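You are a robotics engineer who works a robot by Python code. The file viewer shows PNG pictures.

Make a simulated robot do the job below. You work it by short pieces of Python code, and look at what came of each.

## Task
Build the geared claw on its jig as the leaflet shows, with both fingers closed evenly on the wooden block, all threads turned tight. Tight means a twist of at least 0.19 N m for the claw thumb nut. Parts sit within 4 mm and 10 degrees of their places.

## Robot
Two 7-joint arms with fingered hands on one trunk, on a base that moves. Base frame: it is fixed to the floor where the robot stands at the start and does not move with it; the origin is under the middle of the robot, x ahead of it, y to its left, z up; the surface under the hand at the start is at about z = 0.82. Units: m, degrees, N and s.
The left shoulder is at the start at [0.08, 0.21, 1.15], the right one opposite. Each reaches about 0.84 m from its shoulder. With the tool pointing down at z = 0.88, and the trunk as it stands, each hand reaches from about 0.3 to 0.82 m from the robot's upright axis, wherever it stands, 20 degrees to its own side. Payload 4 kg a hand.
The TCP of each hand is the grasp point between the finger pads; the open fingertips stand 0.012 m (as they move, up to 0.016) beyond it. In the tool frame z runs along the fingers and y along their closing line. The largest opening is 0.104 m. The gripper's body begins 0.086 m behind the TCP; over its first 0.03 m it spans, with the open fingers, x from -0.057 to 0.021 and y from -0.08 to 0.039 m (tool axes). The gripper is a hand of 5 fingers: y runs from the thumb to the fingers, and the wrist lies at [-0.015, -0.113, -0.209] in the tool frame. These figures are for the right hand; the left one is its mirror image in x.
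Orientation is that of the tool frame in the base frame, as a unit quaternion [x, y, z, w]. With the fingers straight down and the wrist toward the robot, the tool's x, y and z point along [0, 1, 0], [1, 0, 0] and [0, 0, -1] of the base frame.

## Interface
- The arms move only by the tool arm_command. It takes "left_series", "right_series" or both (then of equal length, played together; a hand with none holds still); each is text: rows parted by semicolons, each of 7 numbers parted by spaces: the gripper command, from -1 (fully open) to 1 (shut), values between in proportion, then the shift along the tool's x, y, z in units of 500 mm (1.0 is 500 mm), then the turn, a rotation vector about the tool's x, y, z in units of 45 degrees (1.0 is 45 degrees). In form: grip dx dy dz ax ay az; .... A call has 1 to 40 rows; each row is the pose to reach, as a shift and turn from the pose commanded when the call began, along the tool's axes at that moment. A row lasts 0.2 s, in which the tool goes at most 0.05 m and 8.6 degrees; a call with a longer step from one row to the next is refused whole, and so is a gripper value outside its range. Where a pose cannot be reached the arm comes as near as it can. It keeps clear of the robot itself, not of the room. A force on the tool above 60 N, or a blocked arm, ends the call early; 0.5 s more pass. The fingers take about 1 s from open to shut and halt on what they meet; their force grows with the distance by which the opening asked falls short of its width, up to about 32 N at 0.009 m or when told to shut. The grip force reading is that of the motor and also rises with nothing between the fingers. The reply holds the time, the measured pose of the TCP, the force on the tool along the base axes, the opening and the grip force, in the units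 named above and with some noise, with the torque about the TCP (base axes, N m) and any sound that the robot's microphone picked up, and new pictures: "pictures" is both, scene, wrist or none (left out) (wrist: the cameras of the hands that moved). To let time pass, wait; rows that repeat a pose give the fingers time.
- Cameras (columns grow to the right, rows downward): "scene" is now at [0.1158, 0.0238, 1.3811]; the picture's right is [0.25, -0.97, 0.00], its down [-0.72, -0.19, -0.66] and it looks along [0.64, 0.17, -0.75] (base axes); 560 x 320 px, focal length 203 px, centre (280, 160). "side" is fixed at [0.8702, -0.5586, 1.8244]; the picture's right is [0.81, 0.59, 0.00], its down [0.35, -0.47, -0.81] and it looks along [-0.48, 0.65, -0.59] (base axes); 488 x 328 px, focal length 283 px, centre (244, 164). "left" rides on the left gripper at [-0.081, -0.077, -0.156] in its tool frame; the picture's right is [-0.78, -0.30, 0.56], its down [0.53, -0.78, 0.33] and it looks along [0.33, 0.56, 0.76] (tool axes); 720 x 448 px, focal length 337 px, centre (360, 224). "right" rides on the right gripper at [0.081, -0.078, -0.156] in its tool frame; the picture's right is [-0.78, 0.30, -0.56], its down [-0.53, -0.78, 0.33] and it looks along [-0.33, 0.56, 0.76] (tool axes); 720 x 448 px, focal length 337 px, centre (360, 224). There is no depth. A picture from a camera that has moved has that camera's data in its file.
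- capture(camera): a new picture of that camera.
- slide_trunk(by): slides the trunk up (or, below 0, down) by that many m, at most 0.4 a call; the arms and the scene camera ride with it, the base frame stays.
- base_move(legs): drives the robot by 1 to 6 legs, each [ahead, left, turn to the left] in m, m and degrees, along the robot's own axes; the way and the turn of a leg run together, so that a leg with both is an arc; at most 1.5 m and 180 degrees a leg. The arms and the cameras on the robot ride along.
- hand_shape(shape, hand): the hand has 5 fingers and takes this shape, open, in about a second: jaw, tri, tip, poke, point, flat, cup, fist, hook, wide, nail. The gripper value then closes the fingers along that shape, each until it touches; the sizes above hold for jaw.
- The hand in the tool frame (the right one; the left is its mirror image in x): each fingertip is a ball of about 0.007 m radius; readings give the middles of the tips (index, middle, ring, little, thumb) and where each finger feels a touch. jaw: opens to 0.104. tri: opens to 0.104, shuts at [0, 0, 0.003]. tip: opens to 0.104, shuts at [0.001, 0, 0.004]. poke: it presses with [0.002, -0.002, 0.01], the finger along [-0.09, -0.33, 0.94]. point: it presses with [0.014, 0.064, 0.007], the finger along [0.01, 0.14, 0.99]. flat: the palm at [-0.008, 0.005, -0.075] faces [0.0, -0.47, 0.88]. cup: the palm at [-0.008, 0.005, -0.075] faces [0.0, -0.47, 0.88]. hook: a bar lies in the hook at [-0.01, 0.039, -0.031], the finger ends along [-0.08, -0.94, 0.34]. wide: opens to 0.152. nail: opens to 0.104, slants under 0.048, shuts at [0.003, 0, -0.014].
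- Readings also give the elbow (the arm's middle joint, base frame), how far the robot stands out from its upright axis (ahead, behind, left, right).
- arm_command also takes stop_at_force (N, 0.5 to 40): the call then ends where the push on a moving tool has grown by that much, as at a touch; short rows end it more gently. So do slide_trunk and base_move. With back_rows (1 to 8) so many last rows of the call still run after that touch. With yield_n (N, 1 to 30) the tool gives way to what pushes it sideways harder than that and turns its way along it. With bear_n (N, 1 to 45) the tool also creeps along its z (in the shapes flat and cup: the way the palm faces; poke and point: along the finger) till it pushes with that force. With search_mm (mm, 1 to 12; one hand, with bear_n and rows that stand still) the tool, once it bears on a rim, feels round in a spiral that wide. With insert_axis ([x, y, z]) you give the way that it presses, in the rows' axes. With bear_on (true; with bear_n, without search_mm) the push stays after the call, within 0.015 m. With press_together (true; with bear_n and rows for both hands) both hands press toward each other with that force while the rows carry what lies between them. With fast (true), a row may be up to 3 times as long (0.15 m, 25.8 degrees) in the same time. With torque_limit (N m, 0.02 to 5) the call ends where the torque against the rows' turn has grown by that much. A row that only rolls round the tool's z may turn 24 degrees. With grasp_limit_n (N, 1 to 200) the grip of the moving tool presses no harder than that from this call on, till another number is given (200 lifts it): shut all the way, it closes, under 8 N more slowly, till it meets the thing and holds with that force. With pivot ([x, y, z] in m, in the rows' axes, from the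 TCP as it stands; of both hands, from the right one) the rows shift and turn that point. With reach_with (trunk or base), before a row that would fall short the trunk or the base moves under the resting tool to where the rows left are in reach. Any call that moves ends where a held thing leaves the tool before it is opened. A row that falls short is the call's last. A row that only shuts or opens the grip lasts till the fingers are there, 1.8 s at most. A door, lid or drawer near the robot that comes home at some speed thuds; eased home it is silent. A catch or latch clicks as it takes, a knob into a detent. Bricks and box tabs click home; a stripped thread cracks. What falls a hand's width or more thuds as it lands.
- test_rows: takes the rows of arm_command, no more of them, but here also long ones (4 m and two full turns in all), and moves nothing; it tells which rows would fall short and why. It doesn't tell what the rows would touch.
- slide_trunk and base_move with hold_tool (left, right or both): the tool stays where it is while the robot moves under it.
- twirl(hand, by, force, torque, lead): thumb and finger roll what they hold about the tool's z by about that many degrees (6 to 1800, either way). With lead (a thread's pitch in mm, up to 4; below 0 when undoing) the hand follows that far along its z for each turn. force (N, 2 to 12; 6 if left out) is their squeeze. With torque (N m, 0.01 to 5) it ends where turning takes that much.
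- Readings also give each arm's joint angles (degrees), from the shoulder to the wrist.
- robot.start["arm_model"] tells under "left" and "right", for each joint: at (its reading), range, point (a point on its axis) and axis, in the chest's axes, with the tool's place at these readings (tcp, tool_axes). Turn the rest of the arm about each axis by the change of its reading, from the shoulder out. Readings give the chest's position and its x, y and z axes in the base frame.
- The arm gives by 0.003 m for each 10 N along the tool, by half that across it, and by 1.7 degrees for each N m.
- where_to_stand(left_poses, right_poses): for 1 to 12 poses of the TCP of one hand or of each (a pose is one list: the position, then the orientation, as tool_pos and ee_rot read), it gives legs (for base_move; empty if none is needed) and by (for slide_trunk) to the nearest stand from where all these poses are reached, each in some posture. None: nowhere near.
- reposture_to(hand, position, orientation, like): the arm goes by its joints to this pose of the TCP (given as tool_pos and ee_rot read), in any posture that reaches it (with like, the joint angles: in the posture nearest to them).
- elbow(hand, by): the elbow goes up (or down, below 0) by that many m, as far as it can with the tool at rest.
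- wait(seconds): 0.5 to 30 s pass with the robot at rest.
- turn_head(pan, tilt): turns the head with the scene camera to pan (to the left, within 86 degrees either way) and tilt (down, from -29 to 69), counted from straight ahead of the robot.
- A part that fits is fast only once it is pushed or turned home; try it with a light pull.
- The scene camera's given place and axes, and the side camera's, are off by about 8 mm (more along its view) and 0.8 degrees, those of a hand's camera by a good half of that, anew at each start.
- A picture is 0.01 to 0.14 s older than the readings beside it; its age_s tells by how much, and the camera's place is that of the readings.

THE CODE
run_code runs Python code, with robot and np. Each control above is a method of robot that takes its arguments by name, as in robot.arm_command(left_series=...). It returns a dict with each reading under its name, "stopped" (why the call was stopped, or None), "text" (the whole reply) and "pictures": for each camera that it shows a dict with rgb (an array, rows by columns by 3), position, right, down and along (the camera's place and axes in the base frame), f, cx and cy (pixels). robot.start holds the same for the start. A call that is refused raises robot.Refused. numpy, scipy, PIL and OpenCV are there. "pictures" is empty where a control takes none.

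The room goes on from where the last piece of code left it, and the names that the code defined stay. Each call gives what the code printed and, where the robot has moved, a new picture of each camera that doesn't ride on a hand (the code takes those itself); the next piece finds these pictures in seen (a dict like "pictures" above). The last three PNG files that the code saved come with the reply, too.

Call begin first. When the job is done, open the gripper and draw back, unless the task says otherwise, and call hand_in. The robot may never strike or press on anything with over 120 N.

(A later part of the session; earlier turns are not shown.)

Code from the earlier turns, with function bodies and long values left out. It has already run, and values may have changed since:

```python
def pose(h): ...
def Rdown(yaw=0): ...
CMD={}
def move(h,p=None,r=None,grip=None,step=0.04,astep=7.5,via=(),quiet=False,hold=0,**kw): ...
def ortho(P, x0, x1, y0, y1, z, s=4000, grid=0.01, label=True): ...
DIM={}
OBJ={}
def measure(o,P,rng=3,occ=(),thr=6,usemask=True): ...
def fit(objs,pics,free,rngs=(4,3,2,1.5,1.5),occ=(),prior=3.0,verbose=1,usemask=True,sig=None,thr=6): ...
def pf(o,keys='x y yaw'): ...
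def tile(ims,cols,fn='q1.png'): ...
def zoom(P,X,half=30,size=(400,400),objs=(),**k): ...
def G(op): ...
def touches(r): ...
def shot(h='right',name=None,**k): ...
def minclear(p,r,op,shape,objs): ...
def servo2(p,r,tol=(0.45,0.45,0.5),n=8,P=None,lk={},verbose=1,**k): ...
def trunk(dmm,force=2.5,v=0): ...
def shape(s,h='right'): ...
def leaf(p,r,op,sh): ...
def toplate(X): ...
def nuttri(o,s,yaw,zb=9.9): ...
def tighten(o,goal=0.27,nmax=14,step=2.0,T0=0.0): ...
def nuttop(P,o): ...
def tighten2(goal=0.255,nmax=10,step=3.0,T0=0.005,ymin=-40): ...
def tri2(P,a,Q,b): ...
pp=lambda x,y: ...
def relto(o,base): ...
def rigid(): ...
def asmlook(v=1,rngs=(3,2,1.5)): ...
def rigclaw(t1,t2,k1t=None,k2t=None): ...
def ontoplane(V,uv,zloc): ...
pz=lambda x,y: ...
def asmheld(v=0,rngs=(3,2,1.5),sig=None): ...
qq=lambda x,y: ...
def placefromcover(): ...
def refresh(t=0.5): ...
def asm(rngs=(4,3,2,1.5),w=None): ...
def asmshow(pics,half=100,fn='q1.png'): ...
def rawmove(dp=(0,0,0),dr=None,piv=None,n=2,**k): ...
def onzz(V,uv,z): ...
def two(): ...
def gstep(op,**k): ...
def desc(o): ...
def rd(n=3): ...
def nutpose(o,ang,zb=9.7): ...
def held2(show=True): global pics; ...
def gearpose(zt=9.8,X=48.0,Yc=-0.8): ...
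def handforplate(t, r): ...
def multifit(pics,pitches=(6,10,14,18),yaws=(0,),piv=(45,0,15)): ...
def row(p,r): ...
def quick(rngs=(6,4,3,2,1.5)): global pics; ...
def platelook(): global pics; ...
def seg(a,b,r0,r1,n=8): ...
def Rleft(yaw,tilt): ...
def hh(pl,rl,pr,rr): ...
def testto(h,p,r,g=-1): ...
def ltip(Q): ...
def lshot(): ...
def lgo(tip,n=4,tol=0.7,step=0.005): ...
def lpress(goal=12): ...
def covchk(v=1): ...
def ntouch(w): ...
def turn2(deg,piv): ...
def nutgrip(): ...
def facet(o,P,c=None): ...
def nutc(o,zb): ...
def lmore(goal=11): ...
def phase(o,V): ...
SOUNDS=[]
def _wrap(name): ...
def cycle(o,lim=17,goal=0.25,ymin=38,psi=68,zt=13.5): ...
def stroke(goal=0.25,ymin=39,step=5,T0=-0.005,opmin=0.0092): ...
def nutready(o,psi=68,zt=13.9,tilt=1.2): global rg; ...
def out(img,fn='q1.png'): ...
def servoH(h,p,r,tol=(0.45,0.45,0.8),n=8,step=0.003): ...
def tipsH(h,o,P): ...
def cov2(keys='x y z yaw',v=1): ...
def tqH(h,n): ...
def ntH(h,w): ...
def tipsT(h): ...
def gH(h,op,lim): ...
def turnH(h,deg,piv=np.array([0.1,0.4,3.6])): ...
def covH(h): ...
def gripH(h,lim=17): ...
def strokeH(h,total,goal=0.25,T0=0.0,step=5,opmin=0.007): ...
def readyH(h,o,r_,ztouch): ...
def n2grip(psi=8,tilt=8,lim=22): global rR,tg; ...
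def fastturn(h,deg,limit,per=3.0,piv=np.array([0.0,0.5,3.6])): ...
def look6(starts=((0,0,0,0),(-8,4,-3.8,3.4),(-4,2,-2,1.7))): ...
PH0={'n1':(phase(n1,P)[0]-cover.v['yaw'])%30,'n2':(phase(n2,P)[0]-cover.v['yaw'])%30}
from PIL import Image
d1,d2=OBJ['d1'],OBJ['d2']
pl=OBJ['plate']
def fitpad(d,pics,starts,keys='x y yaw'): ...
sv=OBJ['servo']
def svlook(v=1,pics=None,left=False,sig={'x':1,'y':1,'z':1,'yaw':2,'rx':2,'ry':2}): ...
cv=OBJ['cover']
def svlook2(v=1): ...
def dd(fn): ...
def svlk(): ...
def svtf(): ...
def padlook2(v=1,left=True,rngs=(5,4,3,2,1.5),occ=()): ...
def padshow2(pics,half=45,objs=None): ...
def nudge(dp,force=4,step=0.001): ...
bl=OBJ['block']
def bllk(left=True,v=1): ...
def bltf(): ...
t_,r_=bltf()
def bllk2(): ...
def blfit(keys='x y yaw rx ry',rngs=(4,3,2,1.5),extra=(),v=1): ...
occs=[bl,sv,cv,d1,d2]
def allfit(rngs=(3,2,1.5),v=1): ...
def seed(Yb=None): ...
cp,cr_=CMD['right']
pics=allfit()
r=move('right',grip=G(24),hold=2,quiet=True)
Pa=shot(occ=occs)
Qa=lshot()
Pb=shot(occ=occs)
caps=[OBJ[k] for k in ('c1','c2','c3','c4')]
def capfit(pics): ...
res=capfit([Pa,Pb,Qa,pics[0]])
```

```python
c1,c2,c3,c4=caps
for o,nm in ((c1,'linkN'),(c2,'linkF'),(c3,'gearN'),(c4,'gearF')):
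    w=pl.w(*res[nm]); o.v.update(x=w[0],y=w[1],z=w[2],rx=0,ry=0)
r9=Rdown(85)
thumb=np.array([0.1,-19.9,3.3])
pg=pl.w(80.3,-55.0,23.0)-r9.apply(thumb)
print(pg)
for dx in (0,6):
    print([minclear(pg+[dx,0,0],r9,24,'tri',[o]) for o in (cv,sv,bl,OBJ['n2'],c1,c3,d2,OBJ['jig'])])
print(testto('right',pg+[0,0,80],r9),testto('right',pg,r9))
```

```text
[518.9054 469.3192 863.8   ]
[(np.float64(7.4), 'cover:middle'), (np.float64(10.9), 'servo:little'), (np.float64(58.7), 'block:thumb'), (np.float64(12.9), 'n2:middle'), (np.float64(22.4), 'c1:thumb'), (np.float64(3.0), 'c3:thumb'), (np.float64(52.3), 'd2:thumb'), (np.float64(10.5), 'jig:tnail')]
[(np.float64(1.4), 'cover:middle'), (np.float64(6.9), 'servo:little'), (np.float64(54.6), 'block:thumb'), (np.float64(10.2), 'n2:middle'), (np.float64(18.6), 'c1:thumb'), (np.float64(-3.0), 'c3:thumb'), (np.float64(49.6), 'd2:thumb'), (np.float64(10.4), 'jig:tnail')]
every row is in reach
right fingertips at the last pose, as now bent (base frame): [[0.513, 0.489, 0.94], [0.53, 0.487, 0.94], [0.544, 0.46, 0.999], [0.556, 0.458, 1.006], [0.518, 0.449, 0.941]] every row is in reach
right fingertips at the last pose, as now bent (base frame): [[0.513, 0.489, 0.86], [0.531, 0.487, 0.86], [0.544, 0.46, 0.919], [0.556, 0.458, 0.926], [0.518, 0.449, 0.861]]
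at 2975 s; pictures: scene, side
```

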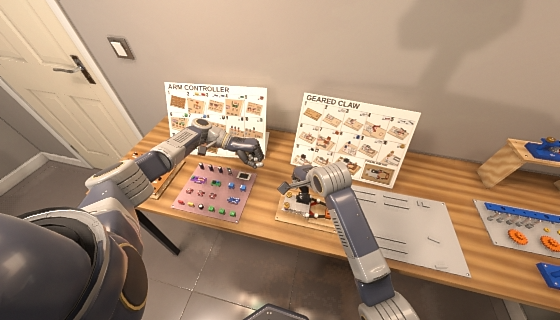

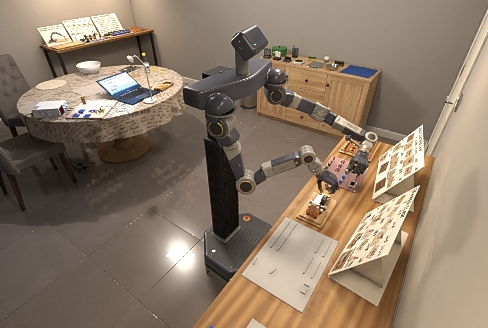

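```python
for yw in (100,106,112):
    r9=Rdown(yw); pg=pl.w(80.3,-55.0,23.0)-r9.apply(thumb)
    print(yw,[(float(a),b) for a,b in [minclear(pg+[6,0,0],r9,24,'tri',[o]) for o in (cv,sv,bl,OBJ['n2'],c1,c3,d2)]])
    print(testto('right',pg,r9).split('\n')[0] if isinstance(testto('right',pg,r9),str) else '')
```

```text
100 [(11.6, 'cover:middle'), (11.6, 'servo:little'), (51.5, 'block:thumb'), (17.1, 'n2:middle'), (17.6, 'c1:thumb'), (-3.1, 'c3:thumb'), (48.6, 'd2:thumb')]
every row is in reach
106 [(13.0, 'cover:thumb'), (14.1, 'servo:little'), (50.6, 'block:thumb'), (21.8, 'n2:middle'), (17.3, 'c1:thumb'), (-3.3, 'c3:thumb'), (48.4, 'd2:thumb')]
every row is in reach
112 [(12.9, 'cover:thumb'), (17.1, 'servo:little'), (49.8, 'block:thumb'), (24.4, 'n2:ring'), (17.1, 'c1:thumb'), (-3.5, 'c3:thumb'), (48.2, 'd2:thumb')]
every row is in reach
at 2975 s; pictures: scene, side
```

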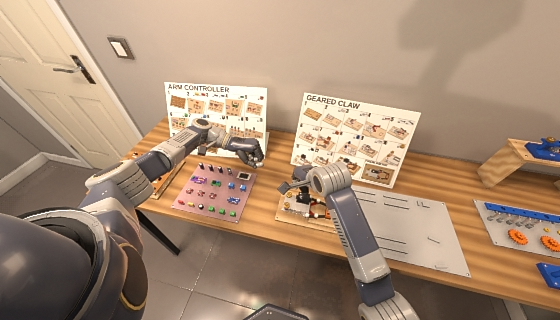

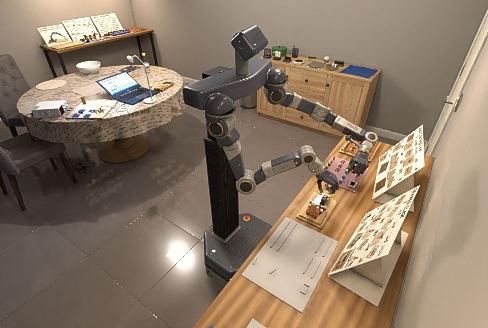

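```python
r9=Rdown(104); pg=pl.w(80.3,-55.5,23.0)-r9.apply(thumb)
move('right',np.array([580,487,945])/1000,Rdown(30),quiet=True,step=0.01)
move('right',np.array([pg[0],pg[1],945])/1000,r9,quiet=True,step=0.01,astep=7)
move('right',(pg+[0,0,24])/1000,r9,quiet=True,step=0.008,stop_at_force=3)
P=servo2(pg+[0,0,20],r9,tol=(0.6,0.7,1.5),lk=dict(occ=occs),step=0.003)
P=shot(occ=occs,verbose=0); print(pose('left')[0])
r=trunk(pg[2]-P['vp'][2]*1000,2,1)
def caplook(which=(c3,c1)):
    pics=allfit(rngs=(3,2,1.5)); P=pics[0]
    s=''
    for o,(x0,y0) in ((c3,(48.02,-15.03)),(c1,(78.14,-8))):
        fit([o],pics,pf(o,'x y'),rngs=(4,3,2,1.5),thr=4,verbose=0,occ=[sv,cv,bl]+[x for x in (c1,c3) if x is not o])
        q=toplate(o.w(0,0,0)); s+=' %s %s ang %.1f'%(o.name,np.round(q[:2],2),np.degrees(np.arctan2(q[1]-y0,q[0]-x0)))
    print(s,'thumb',np.round(toplate(P['vp']*1000+P['vr'].apply(P['tips'][4]*1000)),1))
    return pics
pics=caplook()
tile([zoom(X_,pl.w(100,-30,22),60,(700,600),objs=o_) for X_ in pics for o_ in ([c1,c3,d2],[])],2,'q1.png')
```

```text
servo2 1 err [-0.25 -0.35 -0.31] [-0.2  -0.14 -0.03] F [-0.8, 0.2, -0.1]
[0.6312 0.6422 0.9381]
[] F [-0.1, 0.5, -0.1]
far [154.61  20.02] 0.5 near [151.82 -19.2 ] -0.7 block [152.35   0.57] 0.9 gaps 0.03 0.35 cv [570.78 524.63 -89.11]
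 c3 [ 80.56 -37.93] ang -35.1 c1 [110.62 -30.41] ang -34.6 thumb [ 80.8 -55.   22.5]
at 2983 s; pictures: scene, side, q1.png
```

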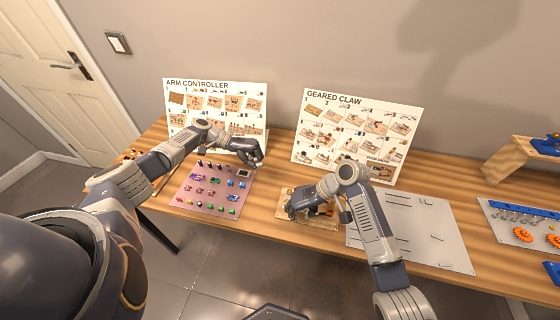

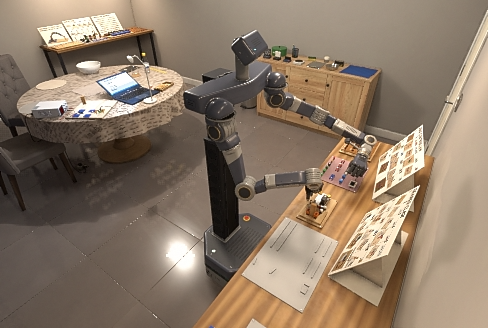

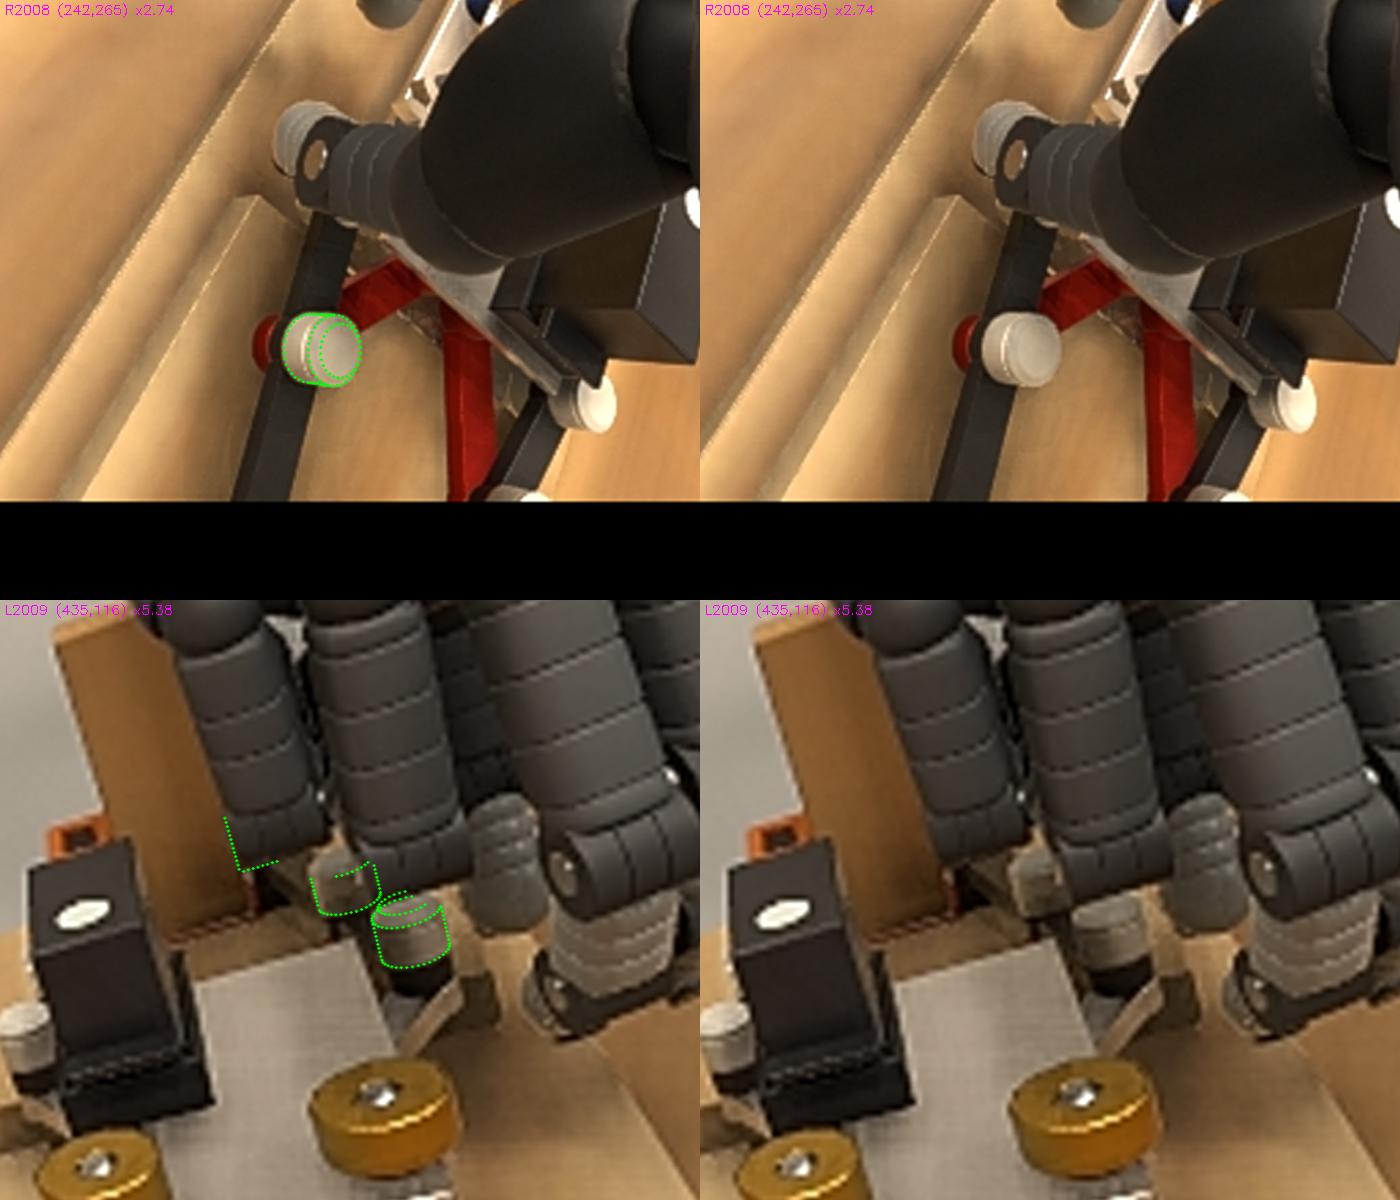

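```python
def c3look():
    P=shot(occ=occs,verbose=0); Q=lshot()
    for it in range(2):
        fit([c3],[Q],pf(c3,'x'),rngs=(3,2,1.5),thr=3,verbose=0,occ=[sv,cv])
        q=toplate(c3.w(0,0,0)); X_=48.02+np.sqrt(40.1**2-(q[1]+15.03)**2)
        w=pl.w(X_,q[1],16.9); c3.v.update(x=w[0],y=w[1])
    fit([c1],[P],pf(c1,'x y'),rngs=(3,2,1.5),thr=3,verbose=0,occ=[sv,cv])
    q=toplate(c3.w(0,0,0)); q1=toplate(c1.w(0,0,0)); th=np.degrees(np.arctan2(q[1]+15.03,q[0]-48.02))
    print('c3',np.round(q[:2],2),round(th,1),'c1',np.round(q1[:2],2),round(np.degrees(np.arctan2(q1[1]+8,q1[0]-78.14)),1),'thumb',np.round(toplate(P['vp']*1000+P['vr'].apply(P['tips'][4]*1000)),1))
    return [P,Q],th
pics,th0=c3look()
r=nudge([2.5,0,0],force=3); pics,th=c3look()
for i in range(5):
    if th-th0>2.7 or r.get('stopped'): break
    r=nudge([0.9,0,0],force=3); pics,th=c3look()
tile([zoom(X_,pl.w(100,-30,22),50,(700,600),objs=o_) for X_ in pics for o_ in ([c1,c3,d2],[])],2,'q1.png')
```

```text
c3 [ 80.89 -38.  ] -34.9 c1 [110.7  -30.72] -34.9 thumb [ 80.8 -55.   22.5]
None F [0.4, 0.2, -0.1] []
c3 [ 80.88 -38.01] -35.0 c1 [110.62 -30.65] -34.9 thumb [ 81.  -53.4  22.1]
None F [0.0, 0.3, 0.1] []
c3 [ 80.92 -37.96] -34.9 c1 [110.57 -30.56] -34.8 thumb [ 80.6 -51.7  23.2]
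None F [0.1, 0.5, 0.5] []
c3 [ 81.07 -37.74] -34.5 c1 [110.56 -30.4 ] -34.6 thumb [ 81.1 -51.3  22.7]
None F [0.6, 0.5, 0.2] []
c3 [ 81.82 -36.61] -32.6 c1 [110.58 -30.59] -34.8 thumb [ 80.4 -50.1  22.2]
None F [-0.7, 0.5, 0.8] []
c3 [ 82.13 -36.12] -31.7 c1 [110.74 -30.35] -34.4 thumb [ 80.8 -49.6  21.7]
at 2988 s; pictures: scene, side, q1.png
```

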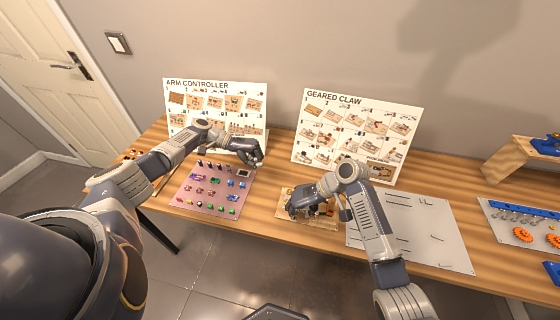

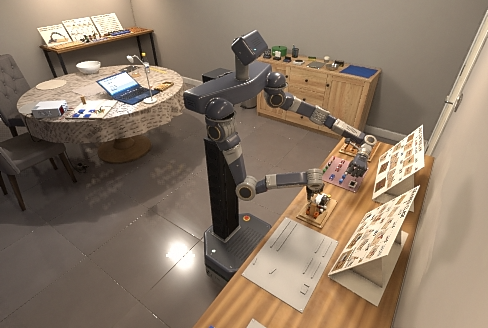

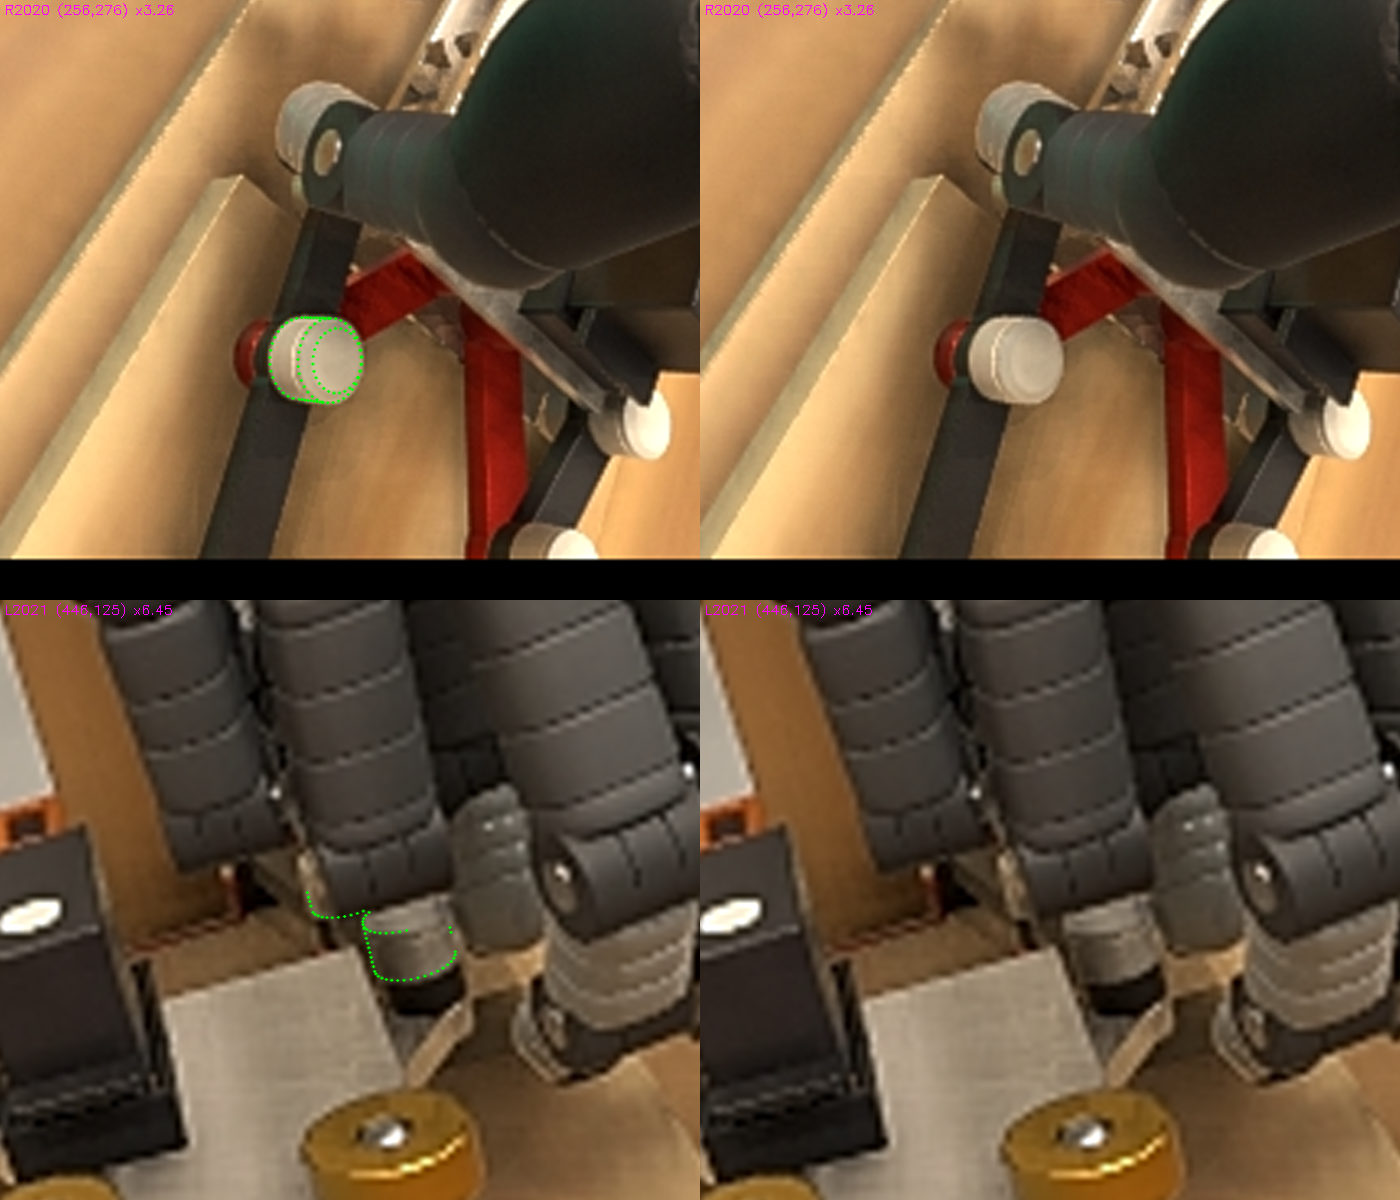

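```python
r=nudge([-4,0,0],force=3); pics,th=c3look()
r=trunk(20,2,1)
cp,cr_=CMD['right']; move('right',np.array([cp[0],cp[1],0.945]),cr_,quiet=True,step=0.008,stop_at_force=3)
move('right',np.array([540,440,945])/1000,Rdown(30),quiet=True,step=0.01,astep=7)
move('right',np.array([605,400,945])/1000,Rdown(30),quiet=True,step=0.01)
w=d2.w(0,-1,0); d2.v.update(x=w[0],y=w[1])
pics=allfit(rngs=(4,3,2,1.5))
res=capfit(pics)
tile([zoom(X_,pl.w(125,0,22),65,(700,600),objs=o_) for X_ in pics for o_ in ([bl,d1,d2],[])],2,'q1.png')
```

```text
None F [1.0, 0.0, -0.7] []
c3 [ 81.97 -36.37] -32.2 c1 [111.43 -30.15] -33.6 thumb [ 81.7 -52.9  21.9]
[] F [-0.7, 0.5, 0.0]
far [154.04  20.08] 1.0 near [152.91 -19.8 ] -1.3 block [152.03   0.04] 0.4 gaps 0.62 0.42 cv [570.79 524.61 -89.07]
gearF 136 [81.57 35.59 16.81] angle 31.5 len 39.4
gearN 150 [ 81.45 -36.41  16.8 ] angle -32.6 len 39.7
linkF 102 [111.3   27.88  19.66] angle 30.8 len 38.8
linkN 155 [110.85 -30.33  17.04] angle -34.2 len 39.7
at 2999 s; pictures: scene, side, q1.png
```

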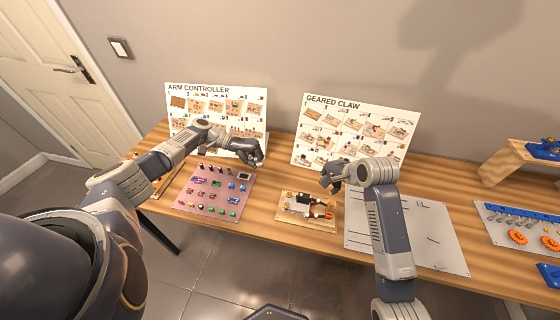

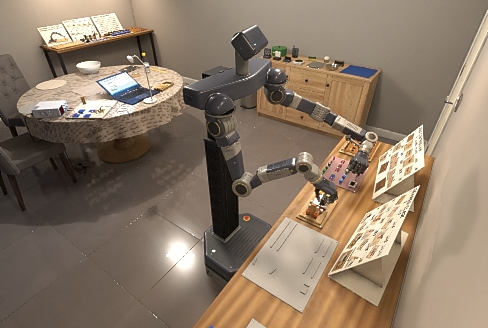

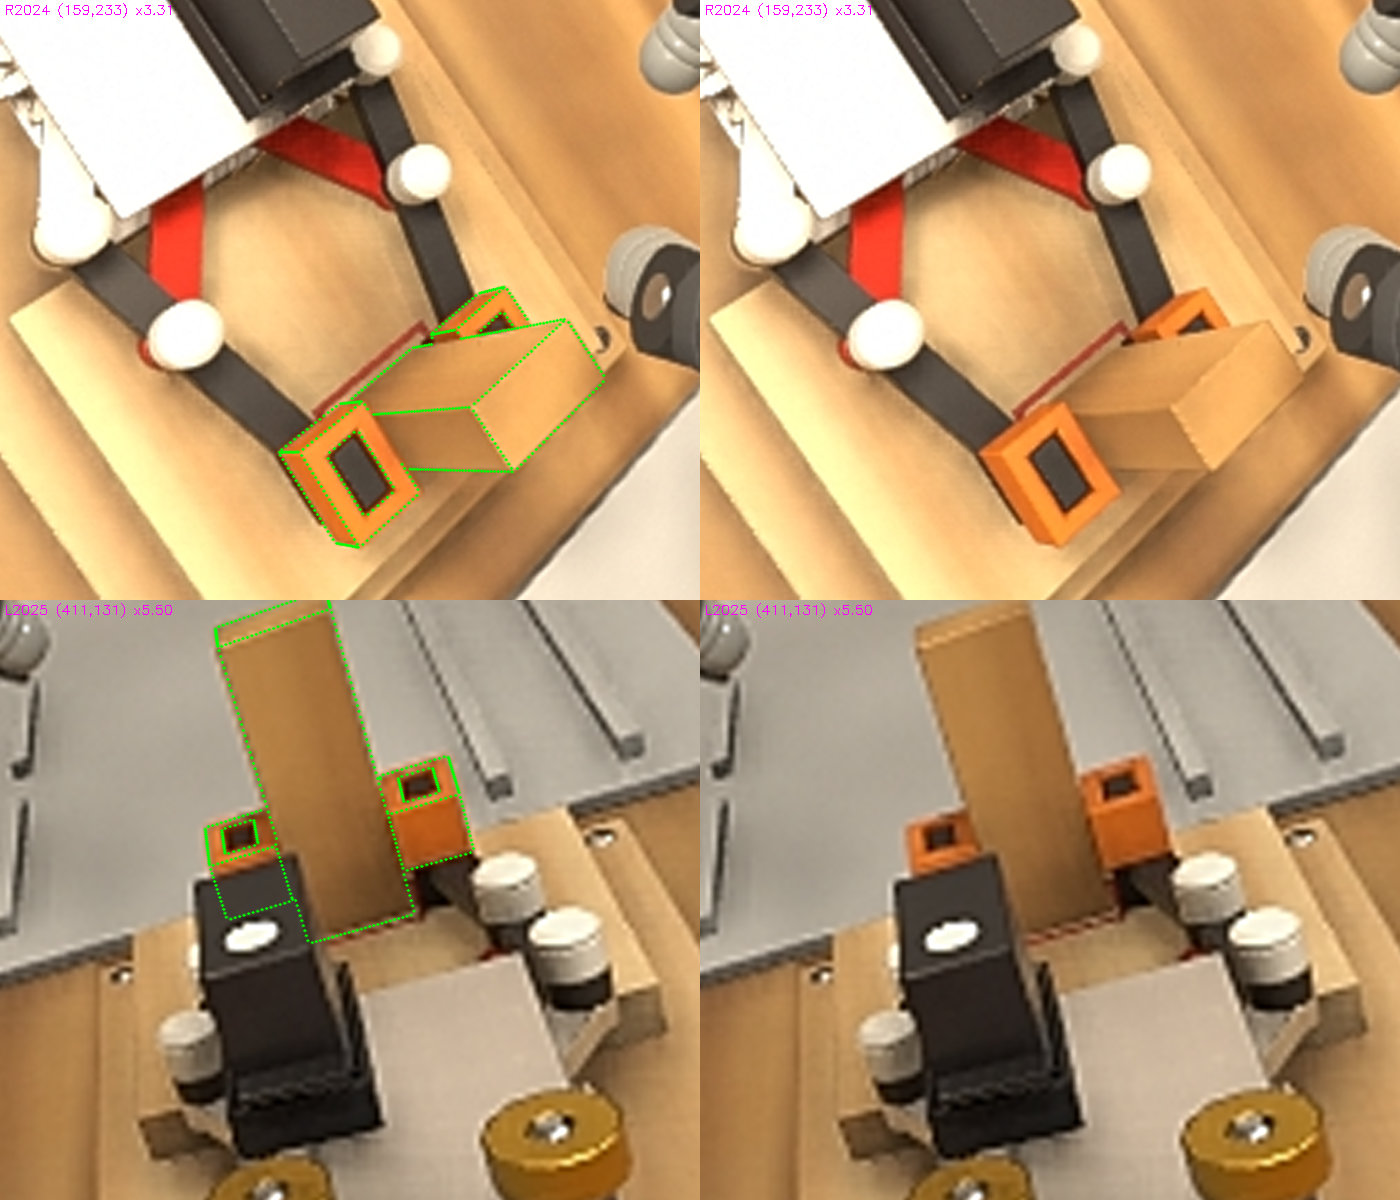

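```python
views=[]
for p_ in ([674,376,945],[698,376,945],[686,440,960]):
    print(leaf(np.array(p_,float),Rdown(45),24,'tri'),end=' ')
    move('right',np.array(p_)/1000,Rdown(45),quiet=True,step=0.015)
    P=shot(occ=occs,verbose=0); views.append(P); print(np.round(P['position']*1000,1))
Q=lshot()
fit([bl],views+[Q]+pics,pf(bl,'x y yaw rx ry'),rngs=(2,1.5),thr=3,verbose=1,occ=[sv,d1,d2])
for d in (d1,d2): fit([d],views+[Q]+pics,pf(d,'x y z yaw'),rngs=(2,1.5),thr=4,verbose=1,occ=[sv,bl])
print([np.round(toplate(o.w(0,0,0)),2) for o in (d1,d2,bl)])
tile([zoom(X_,pl.w(153,0,31),32,(700,600),objs=[]) for X_ in views[:2]],2,'q1.png')
im=ortho(views[2],0.515,0.635,0.345,0.555,0.865,s=5000,grid=0,label=False) if False else None
Image.fromarray(views[2]['rgb']).resize((1440,896),Image.LANCZOS).save('q2.png')
```

```text
113.5 [ 551.1  378.5 1105.1]
92.8 [ 576.3  379.4 1104.6]
114.1 [ 565.   445.5 1121.1]
n=803 med=0.37 | block.x=573.77(0.17) block.y=378.40(0.11) block.yaw=1.13(0.23) block.rx=-0.13(0.09) block.ry=-0.42(0.14)
n=510 med=0.18 | d1.x=593.15(0.04) d1.y=376.97(0.05) d1.z=854.53(0.15) d1.yaw=-88.94(0.32)
n=700 med=0.21 | d2.x=553.40(0.03) d2.y=377.32(0.04) d2.z=854.20(0.10) d2.yaw=-90.05(0.24)
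[array([153.98,  19.96,  17.03]), array([152.98, -19.78,  16.7 ]), array([152.23,   0.61,   4.  ])]
at 3003 s; pictures: scene, side, q1.png, q2.png
```

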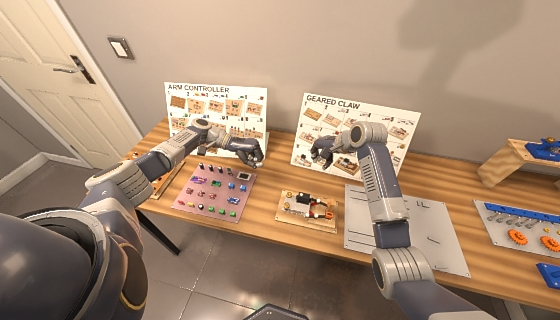

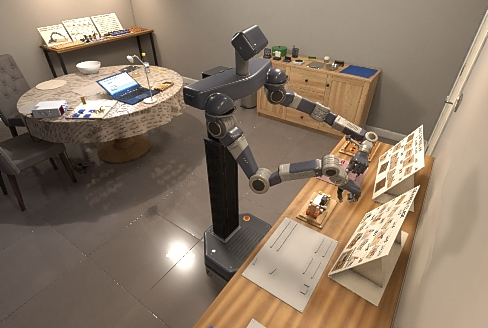

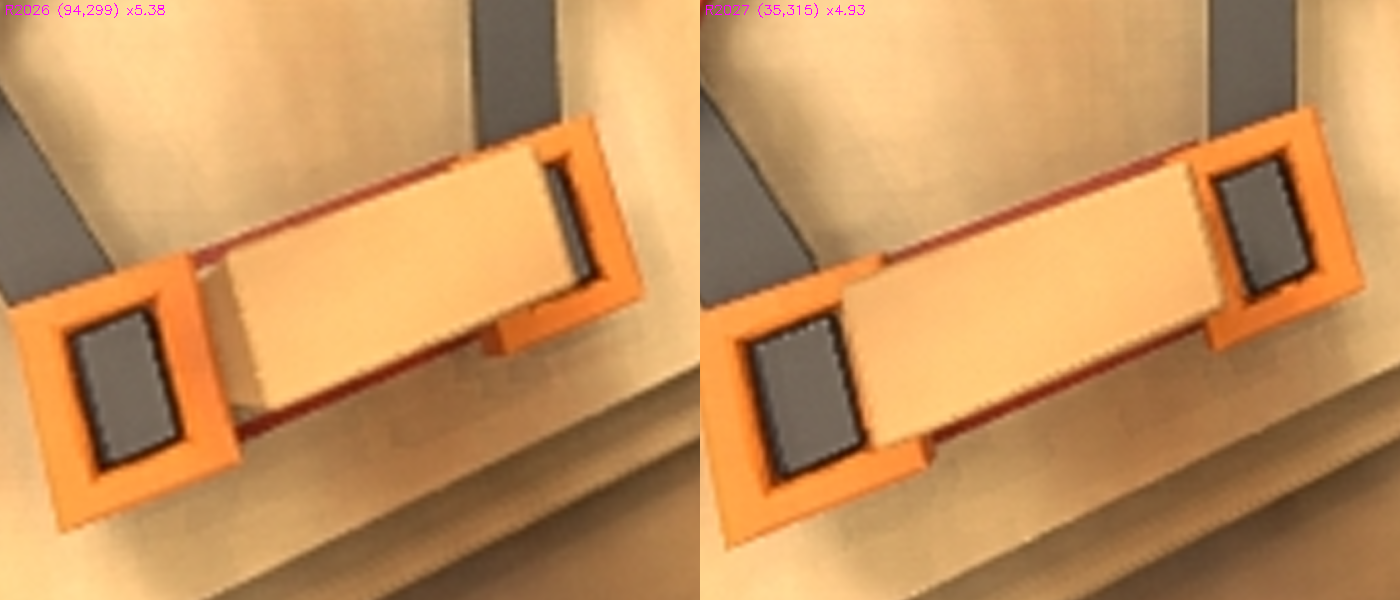

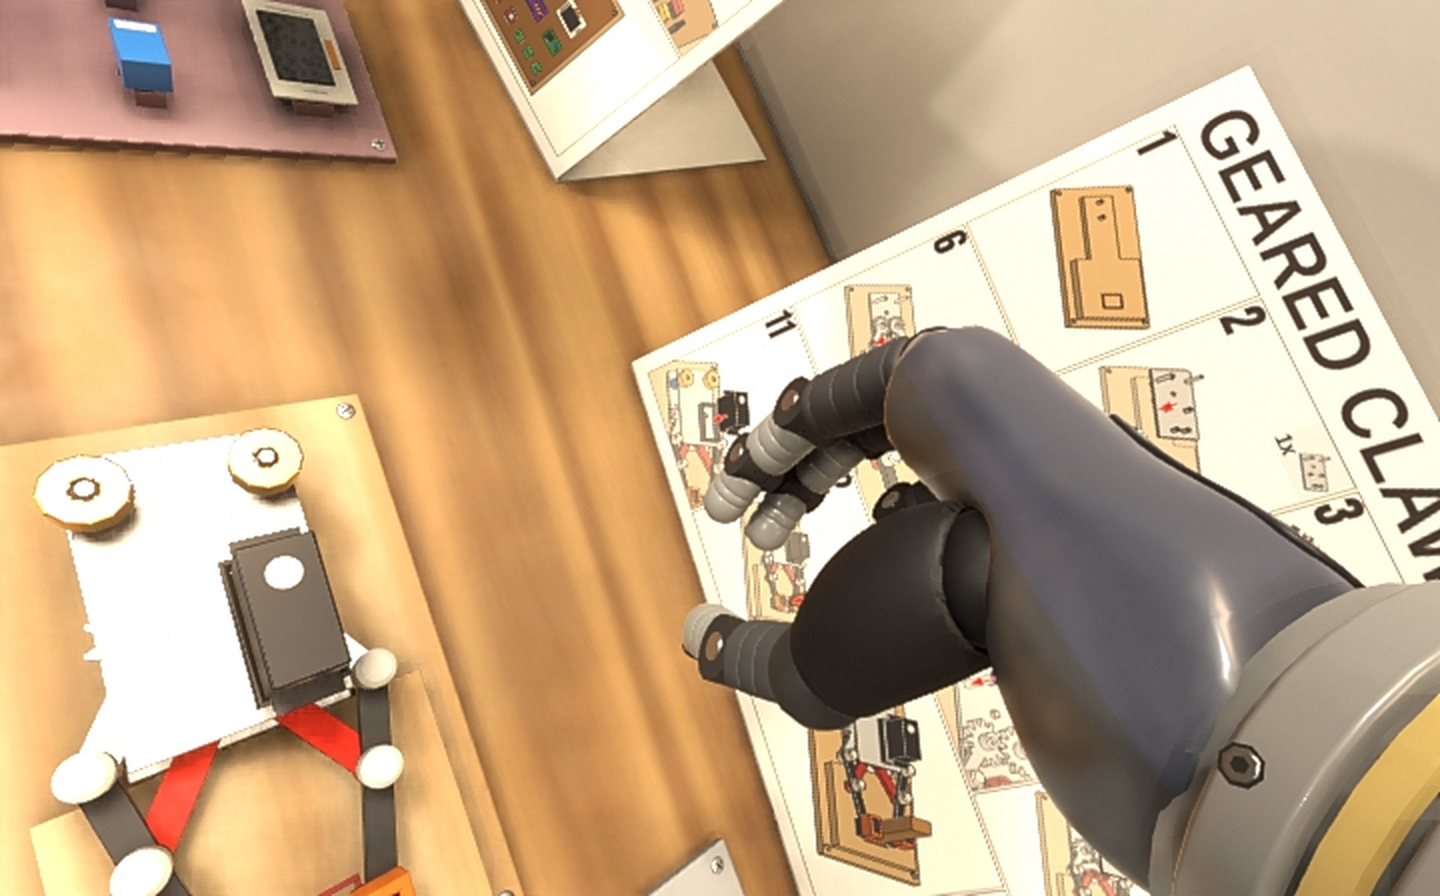

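```python
move('right',np.array([640,420,1000])/1000,Rdown(35),quiet=True,step=0.02)
print(testto('right',np.array([540,290,1020]),Rdown(20)))
move('right',np.array([540,290,1020])/1000,Rdown(20),quiet=True,step=0.02)
cp,cr_=CMD['left']
move('left',cp+[-0.02,0.0,0.06],cr_,quiet=True,step=0.02)
print(testto('left',(cp+[-0.10,0.03,0.10])*1000,cr_))
move('left',cp+[-0.10,0.03,0.10],cr_,quiet=True,step=0.02)
shape('jaw','left'); shape('jaw','right')
r=move('right',grip=-1,hold=3,quiet=True); r=move('left',grip=-1,hold=3,quiet=True)
r=robot.wait(seconds=10)
print({k:r[k] for k in ('left_tool_pos','right_tool_pos','left_opening','right_opening','left_shape','right_shape')},SOUNDS)
P=shot(occ=occs); Q=lshot(); pics=[P,Q]
fit([bl],pics,pf(bl,'x y yaw'),rngs=(2,1.5),thr=3,verbose=1,occ=[sv,d1,d2])
for d in (d1,d2): fit([d],pics,pf(d,'x y yaw'),rngs=(2,1.5),thr=4,verbose=1,occ=[sv,bl])
fit([cv],pics,pf(cv,'x y z yaw'),rngs=(2,1.5),thr=3,verbose=1,occ=[sv,OBJ['n1'],OBJ['n2']])
Image.fromarray(P['rgb']).resize((1440,896),Image.LANCZOS).save('q1.png')
tile([zoom(X_,pl.w(80,0,25),115,(750,700),objs=[]) for X_ in pics],2,'q2.png')
```

```text
every row is in reach
right fingertips at the last pose, as now bent (base frame): [[0.556, 0.304, 1.016], [0.562, 0.287, 1.016], [0.543, 0.263, 1.075], [0.546, 0.251, 1.082], [0.523, 0.282, 1.017]]
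every row is in reach
left fingertips at the last pose, as now bent (base frame): [[0.532, 0.708, 1.085], [0.547, 0.712, 1.08], [0.561, 0.72, 1.079], [0.573, 0.723, 1.079], [0.52, 0.665, 1.069]]
{'left_tool_pos': [0.5311, 0.6716, 1.0399], 'right_tool_pos': [0.5411, 0.288, 1.0187], 'left_opening': 0.0975, 'right_opening': 0.0959, 'left_shape': 'jaw', 'right_shape': 'jaw'} [(2875.1, 'heard: snap')]
loc R2030: edges 2024 (0.12) pts 574 (0.15) tool=[ 541.75  288.32 1018.7 ] sd=[0.08 0.09 0.14] | -meas [ 0.7  0.3 -0. ] [0.11 0.03 0.01] | -cmd [ 1.8 -1.7 -1.3] [-0.14  0.07 -0.2 ]
n=449 med=0.22 | block.x=573.58(0.09) block.y=378.37(0.07) block.yaw=0.67(0.39)
n=204 med=0.13 | d1.x=592.95(0.13) d1.y=376.97(0.11) d1.yaw=-89.49(0.72)
n=368 med=0.16 | d2.x=553.28(0.07) d2.y=377.42(0.09) d2.yaw=-89.33(0.57)
n=897 med=0.32 | cover.x=570.85(0.10) cover.y=524.44(0.06) cover.z=855.81(0.10) cover.yaw=-89.08(0.10)
at 3024 s; pictures: scene, side, q1.png, q2.png
```

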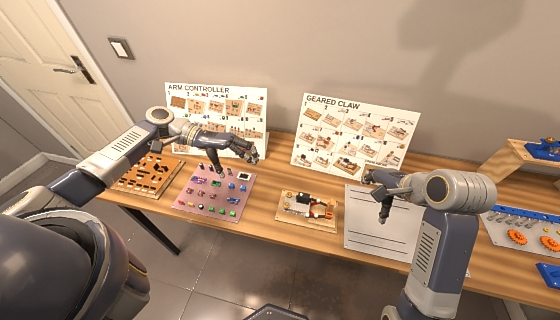

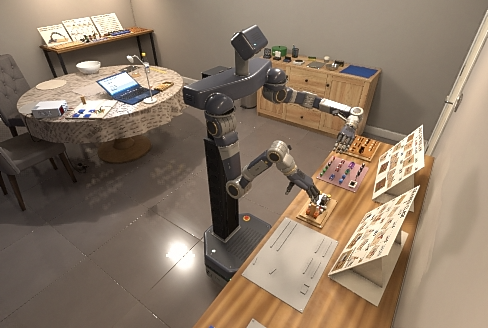

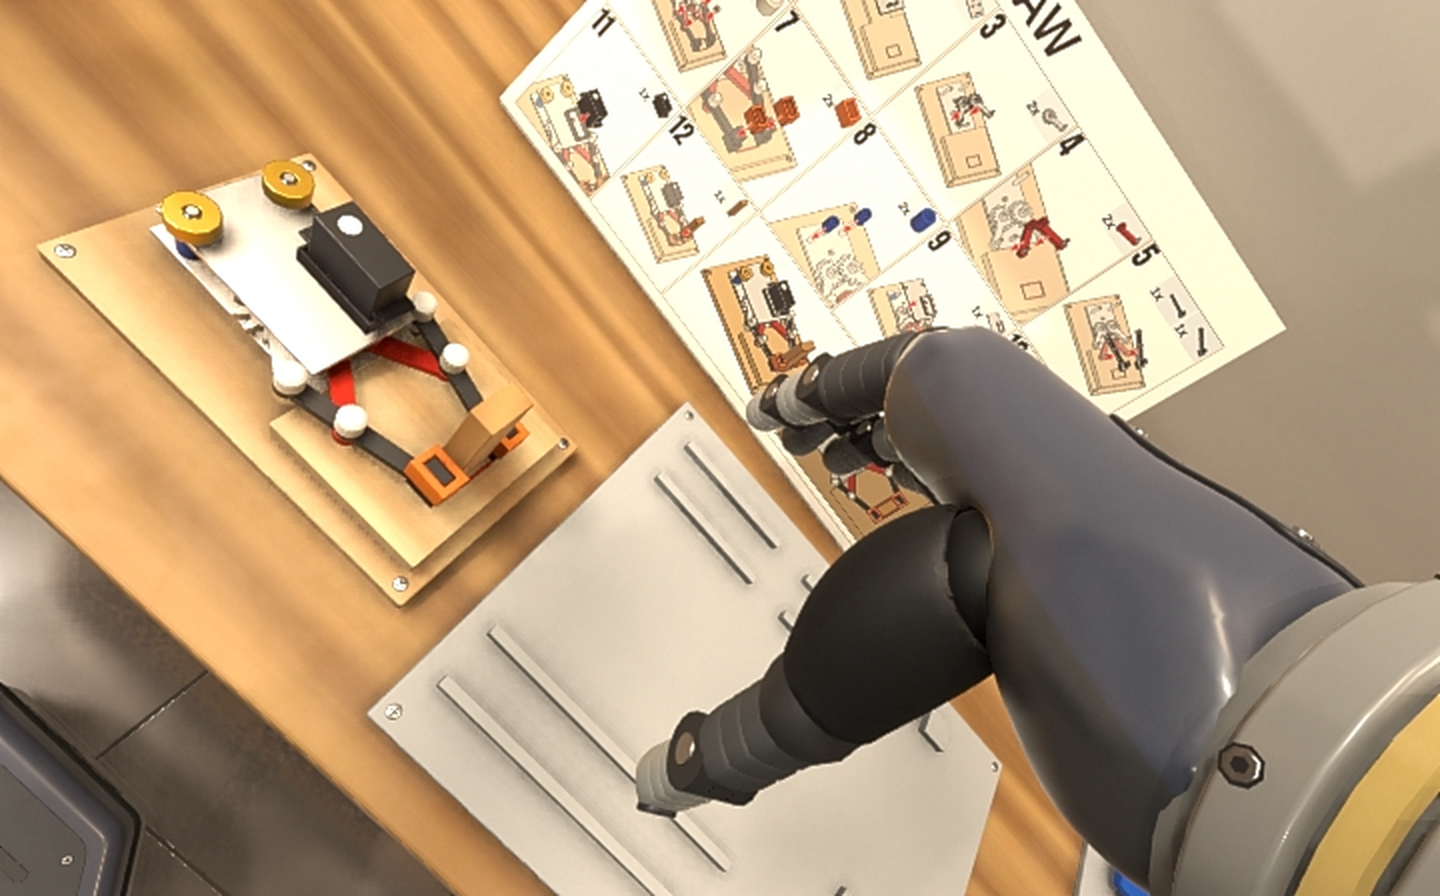

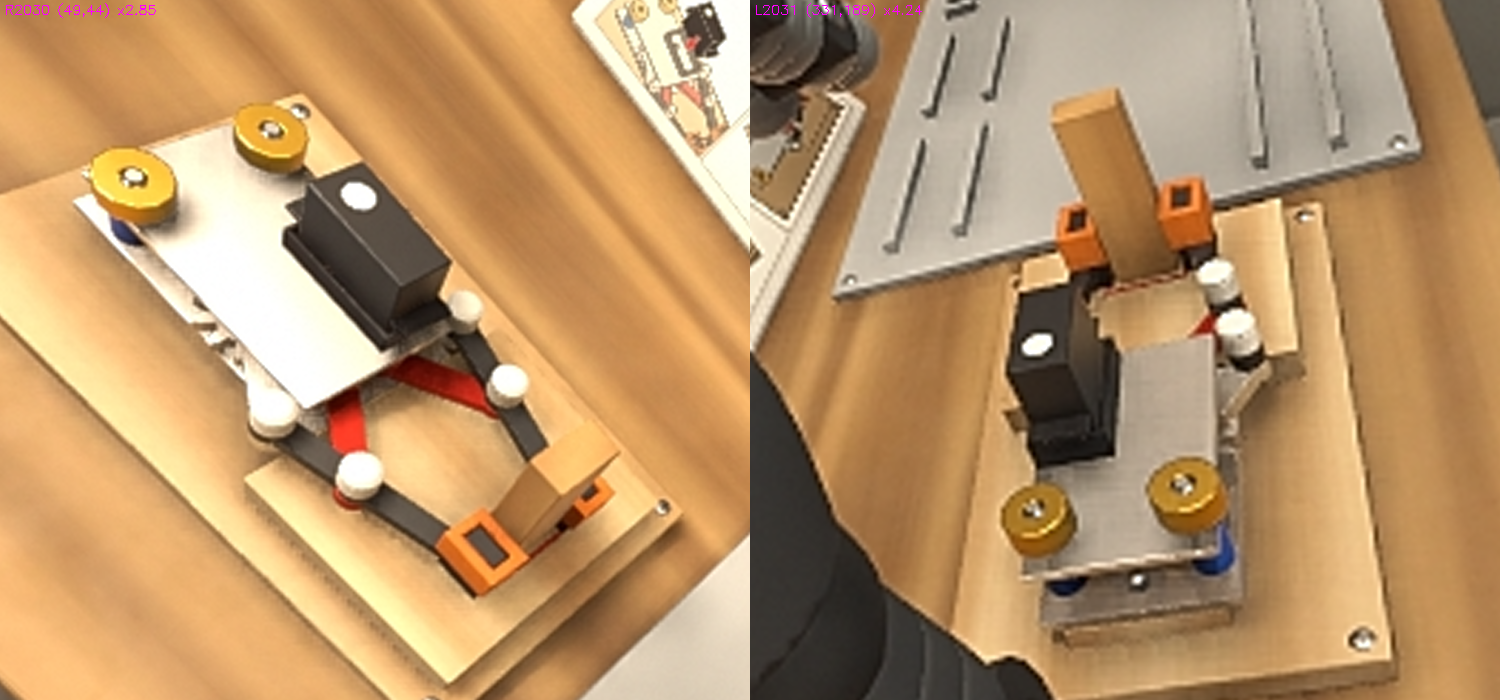

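Request:
hand_in()

```text
Handed in.
```

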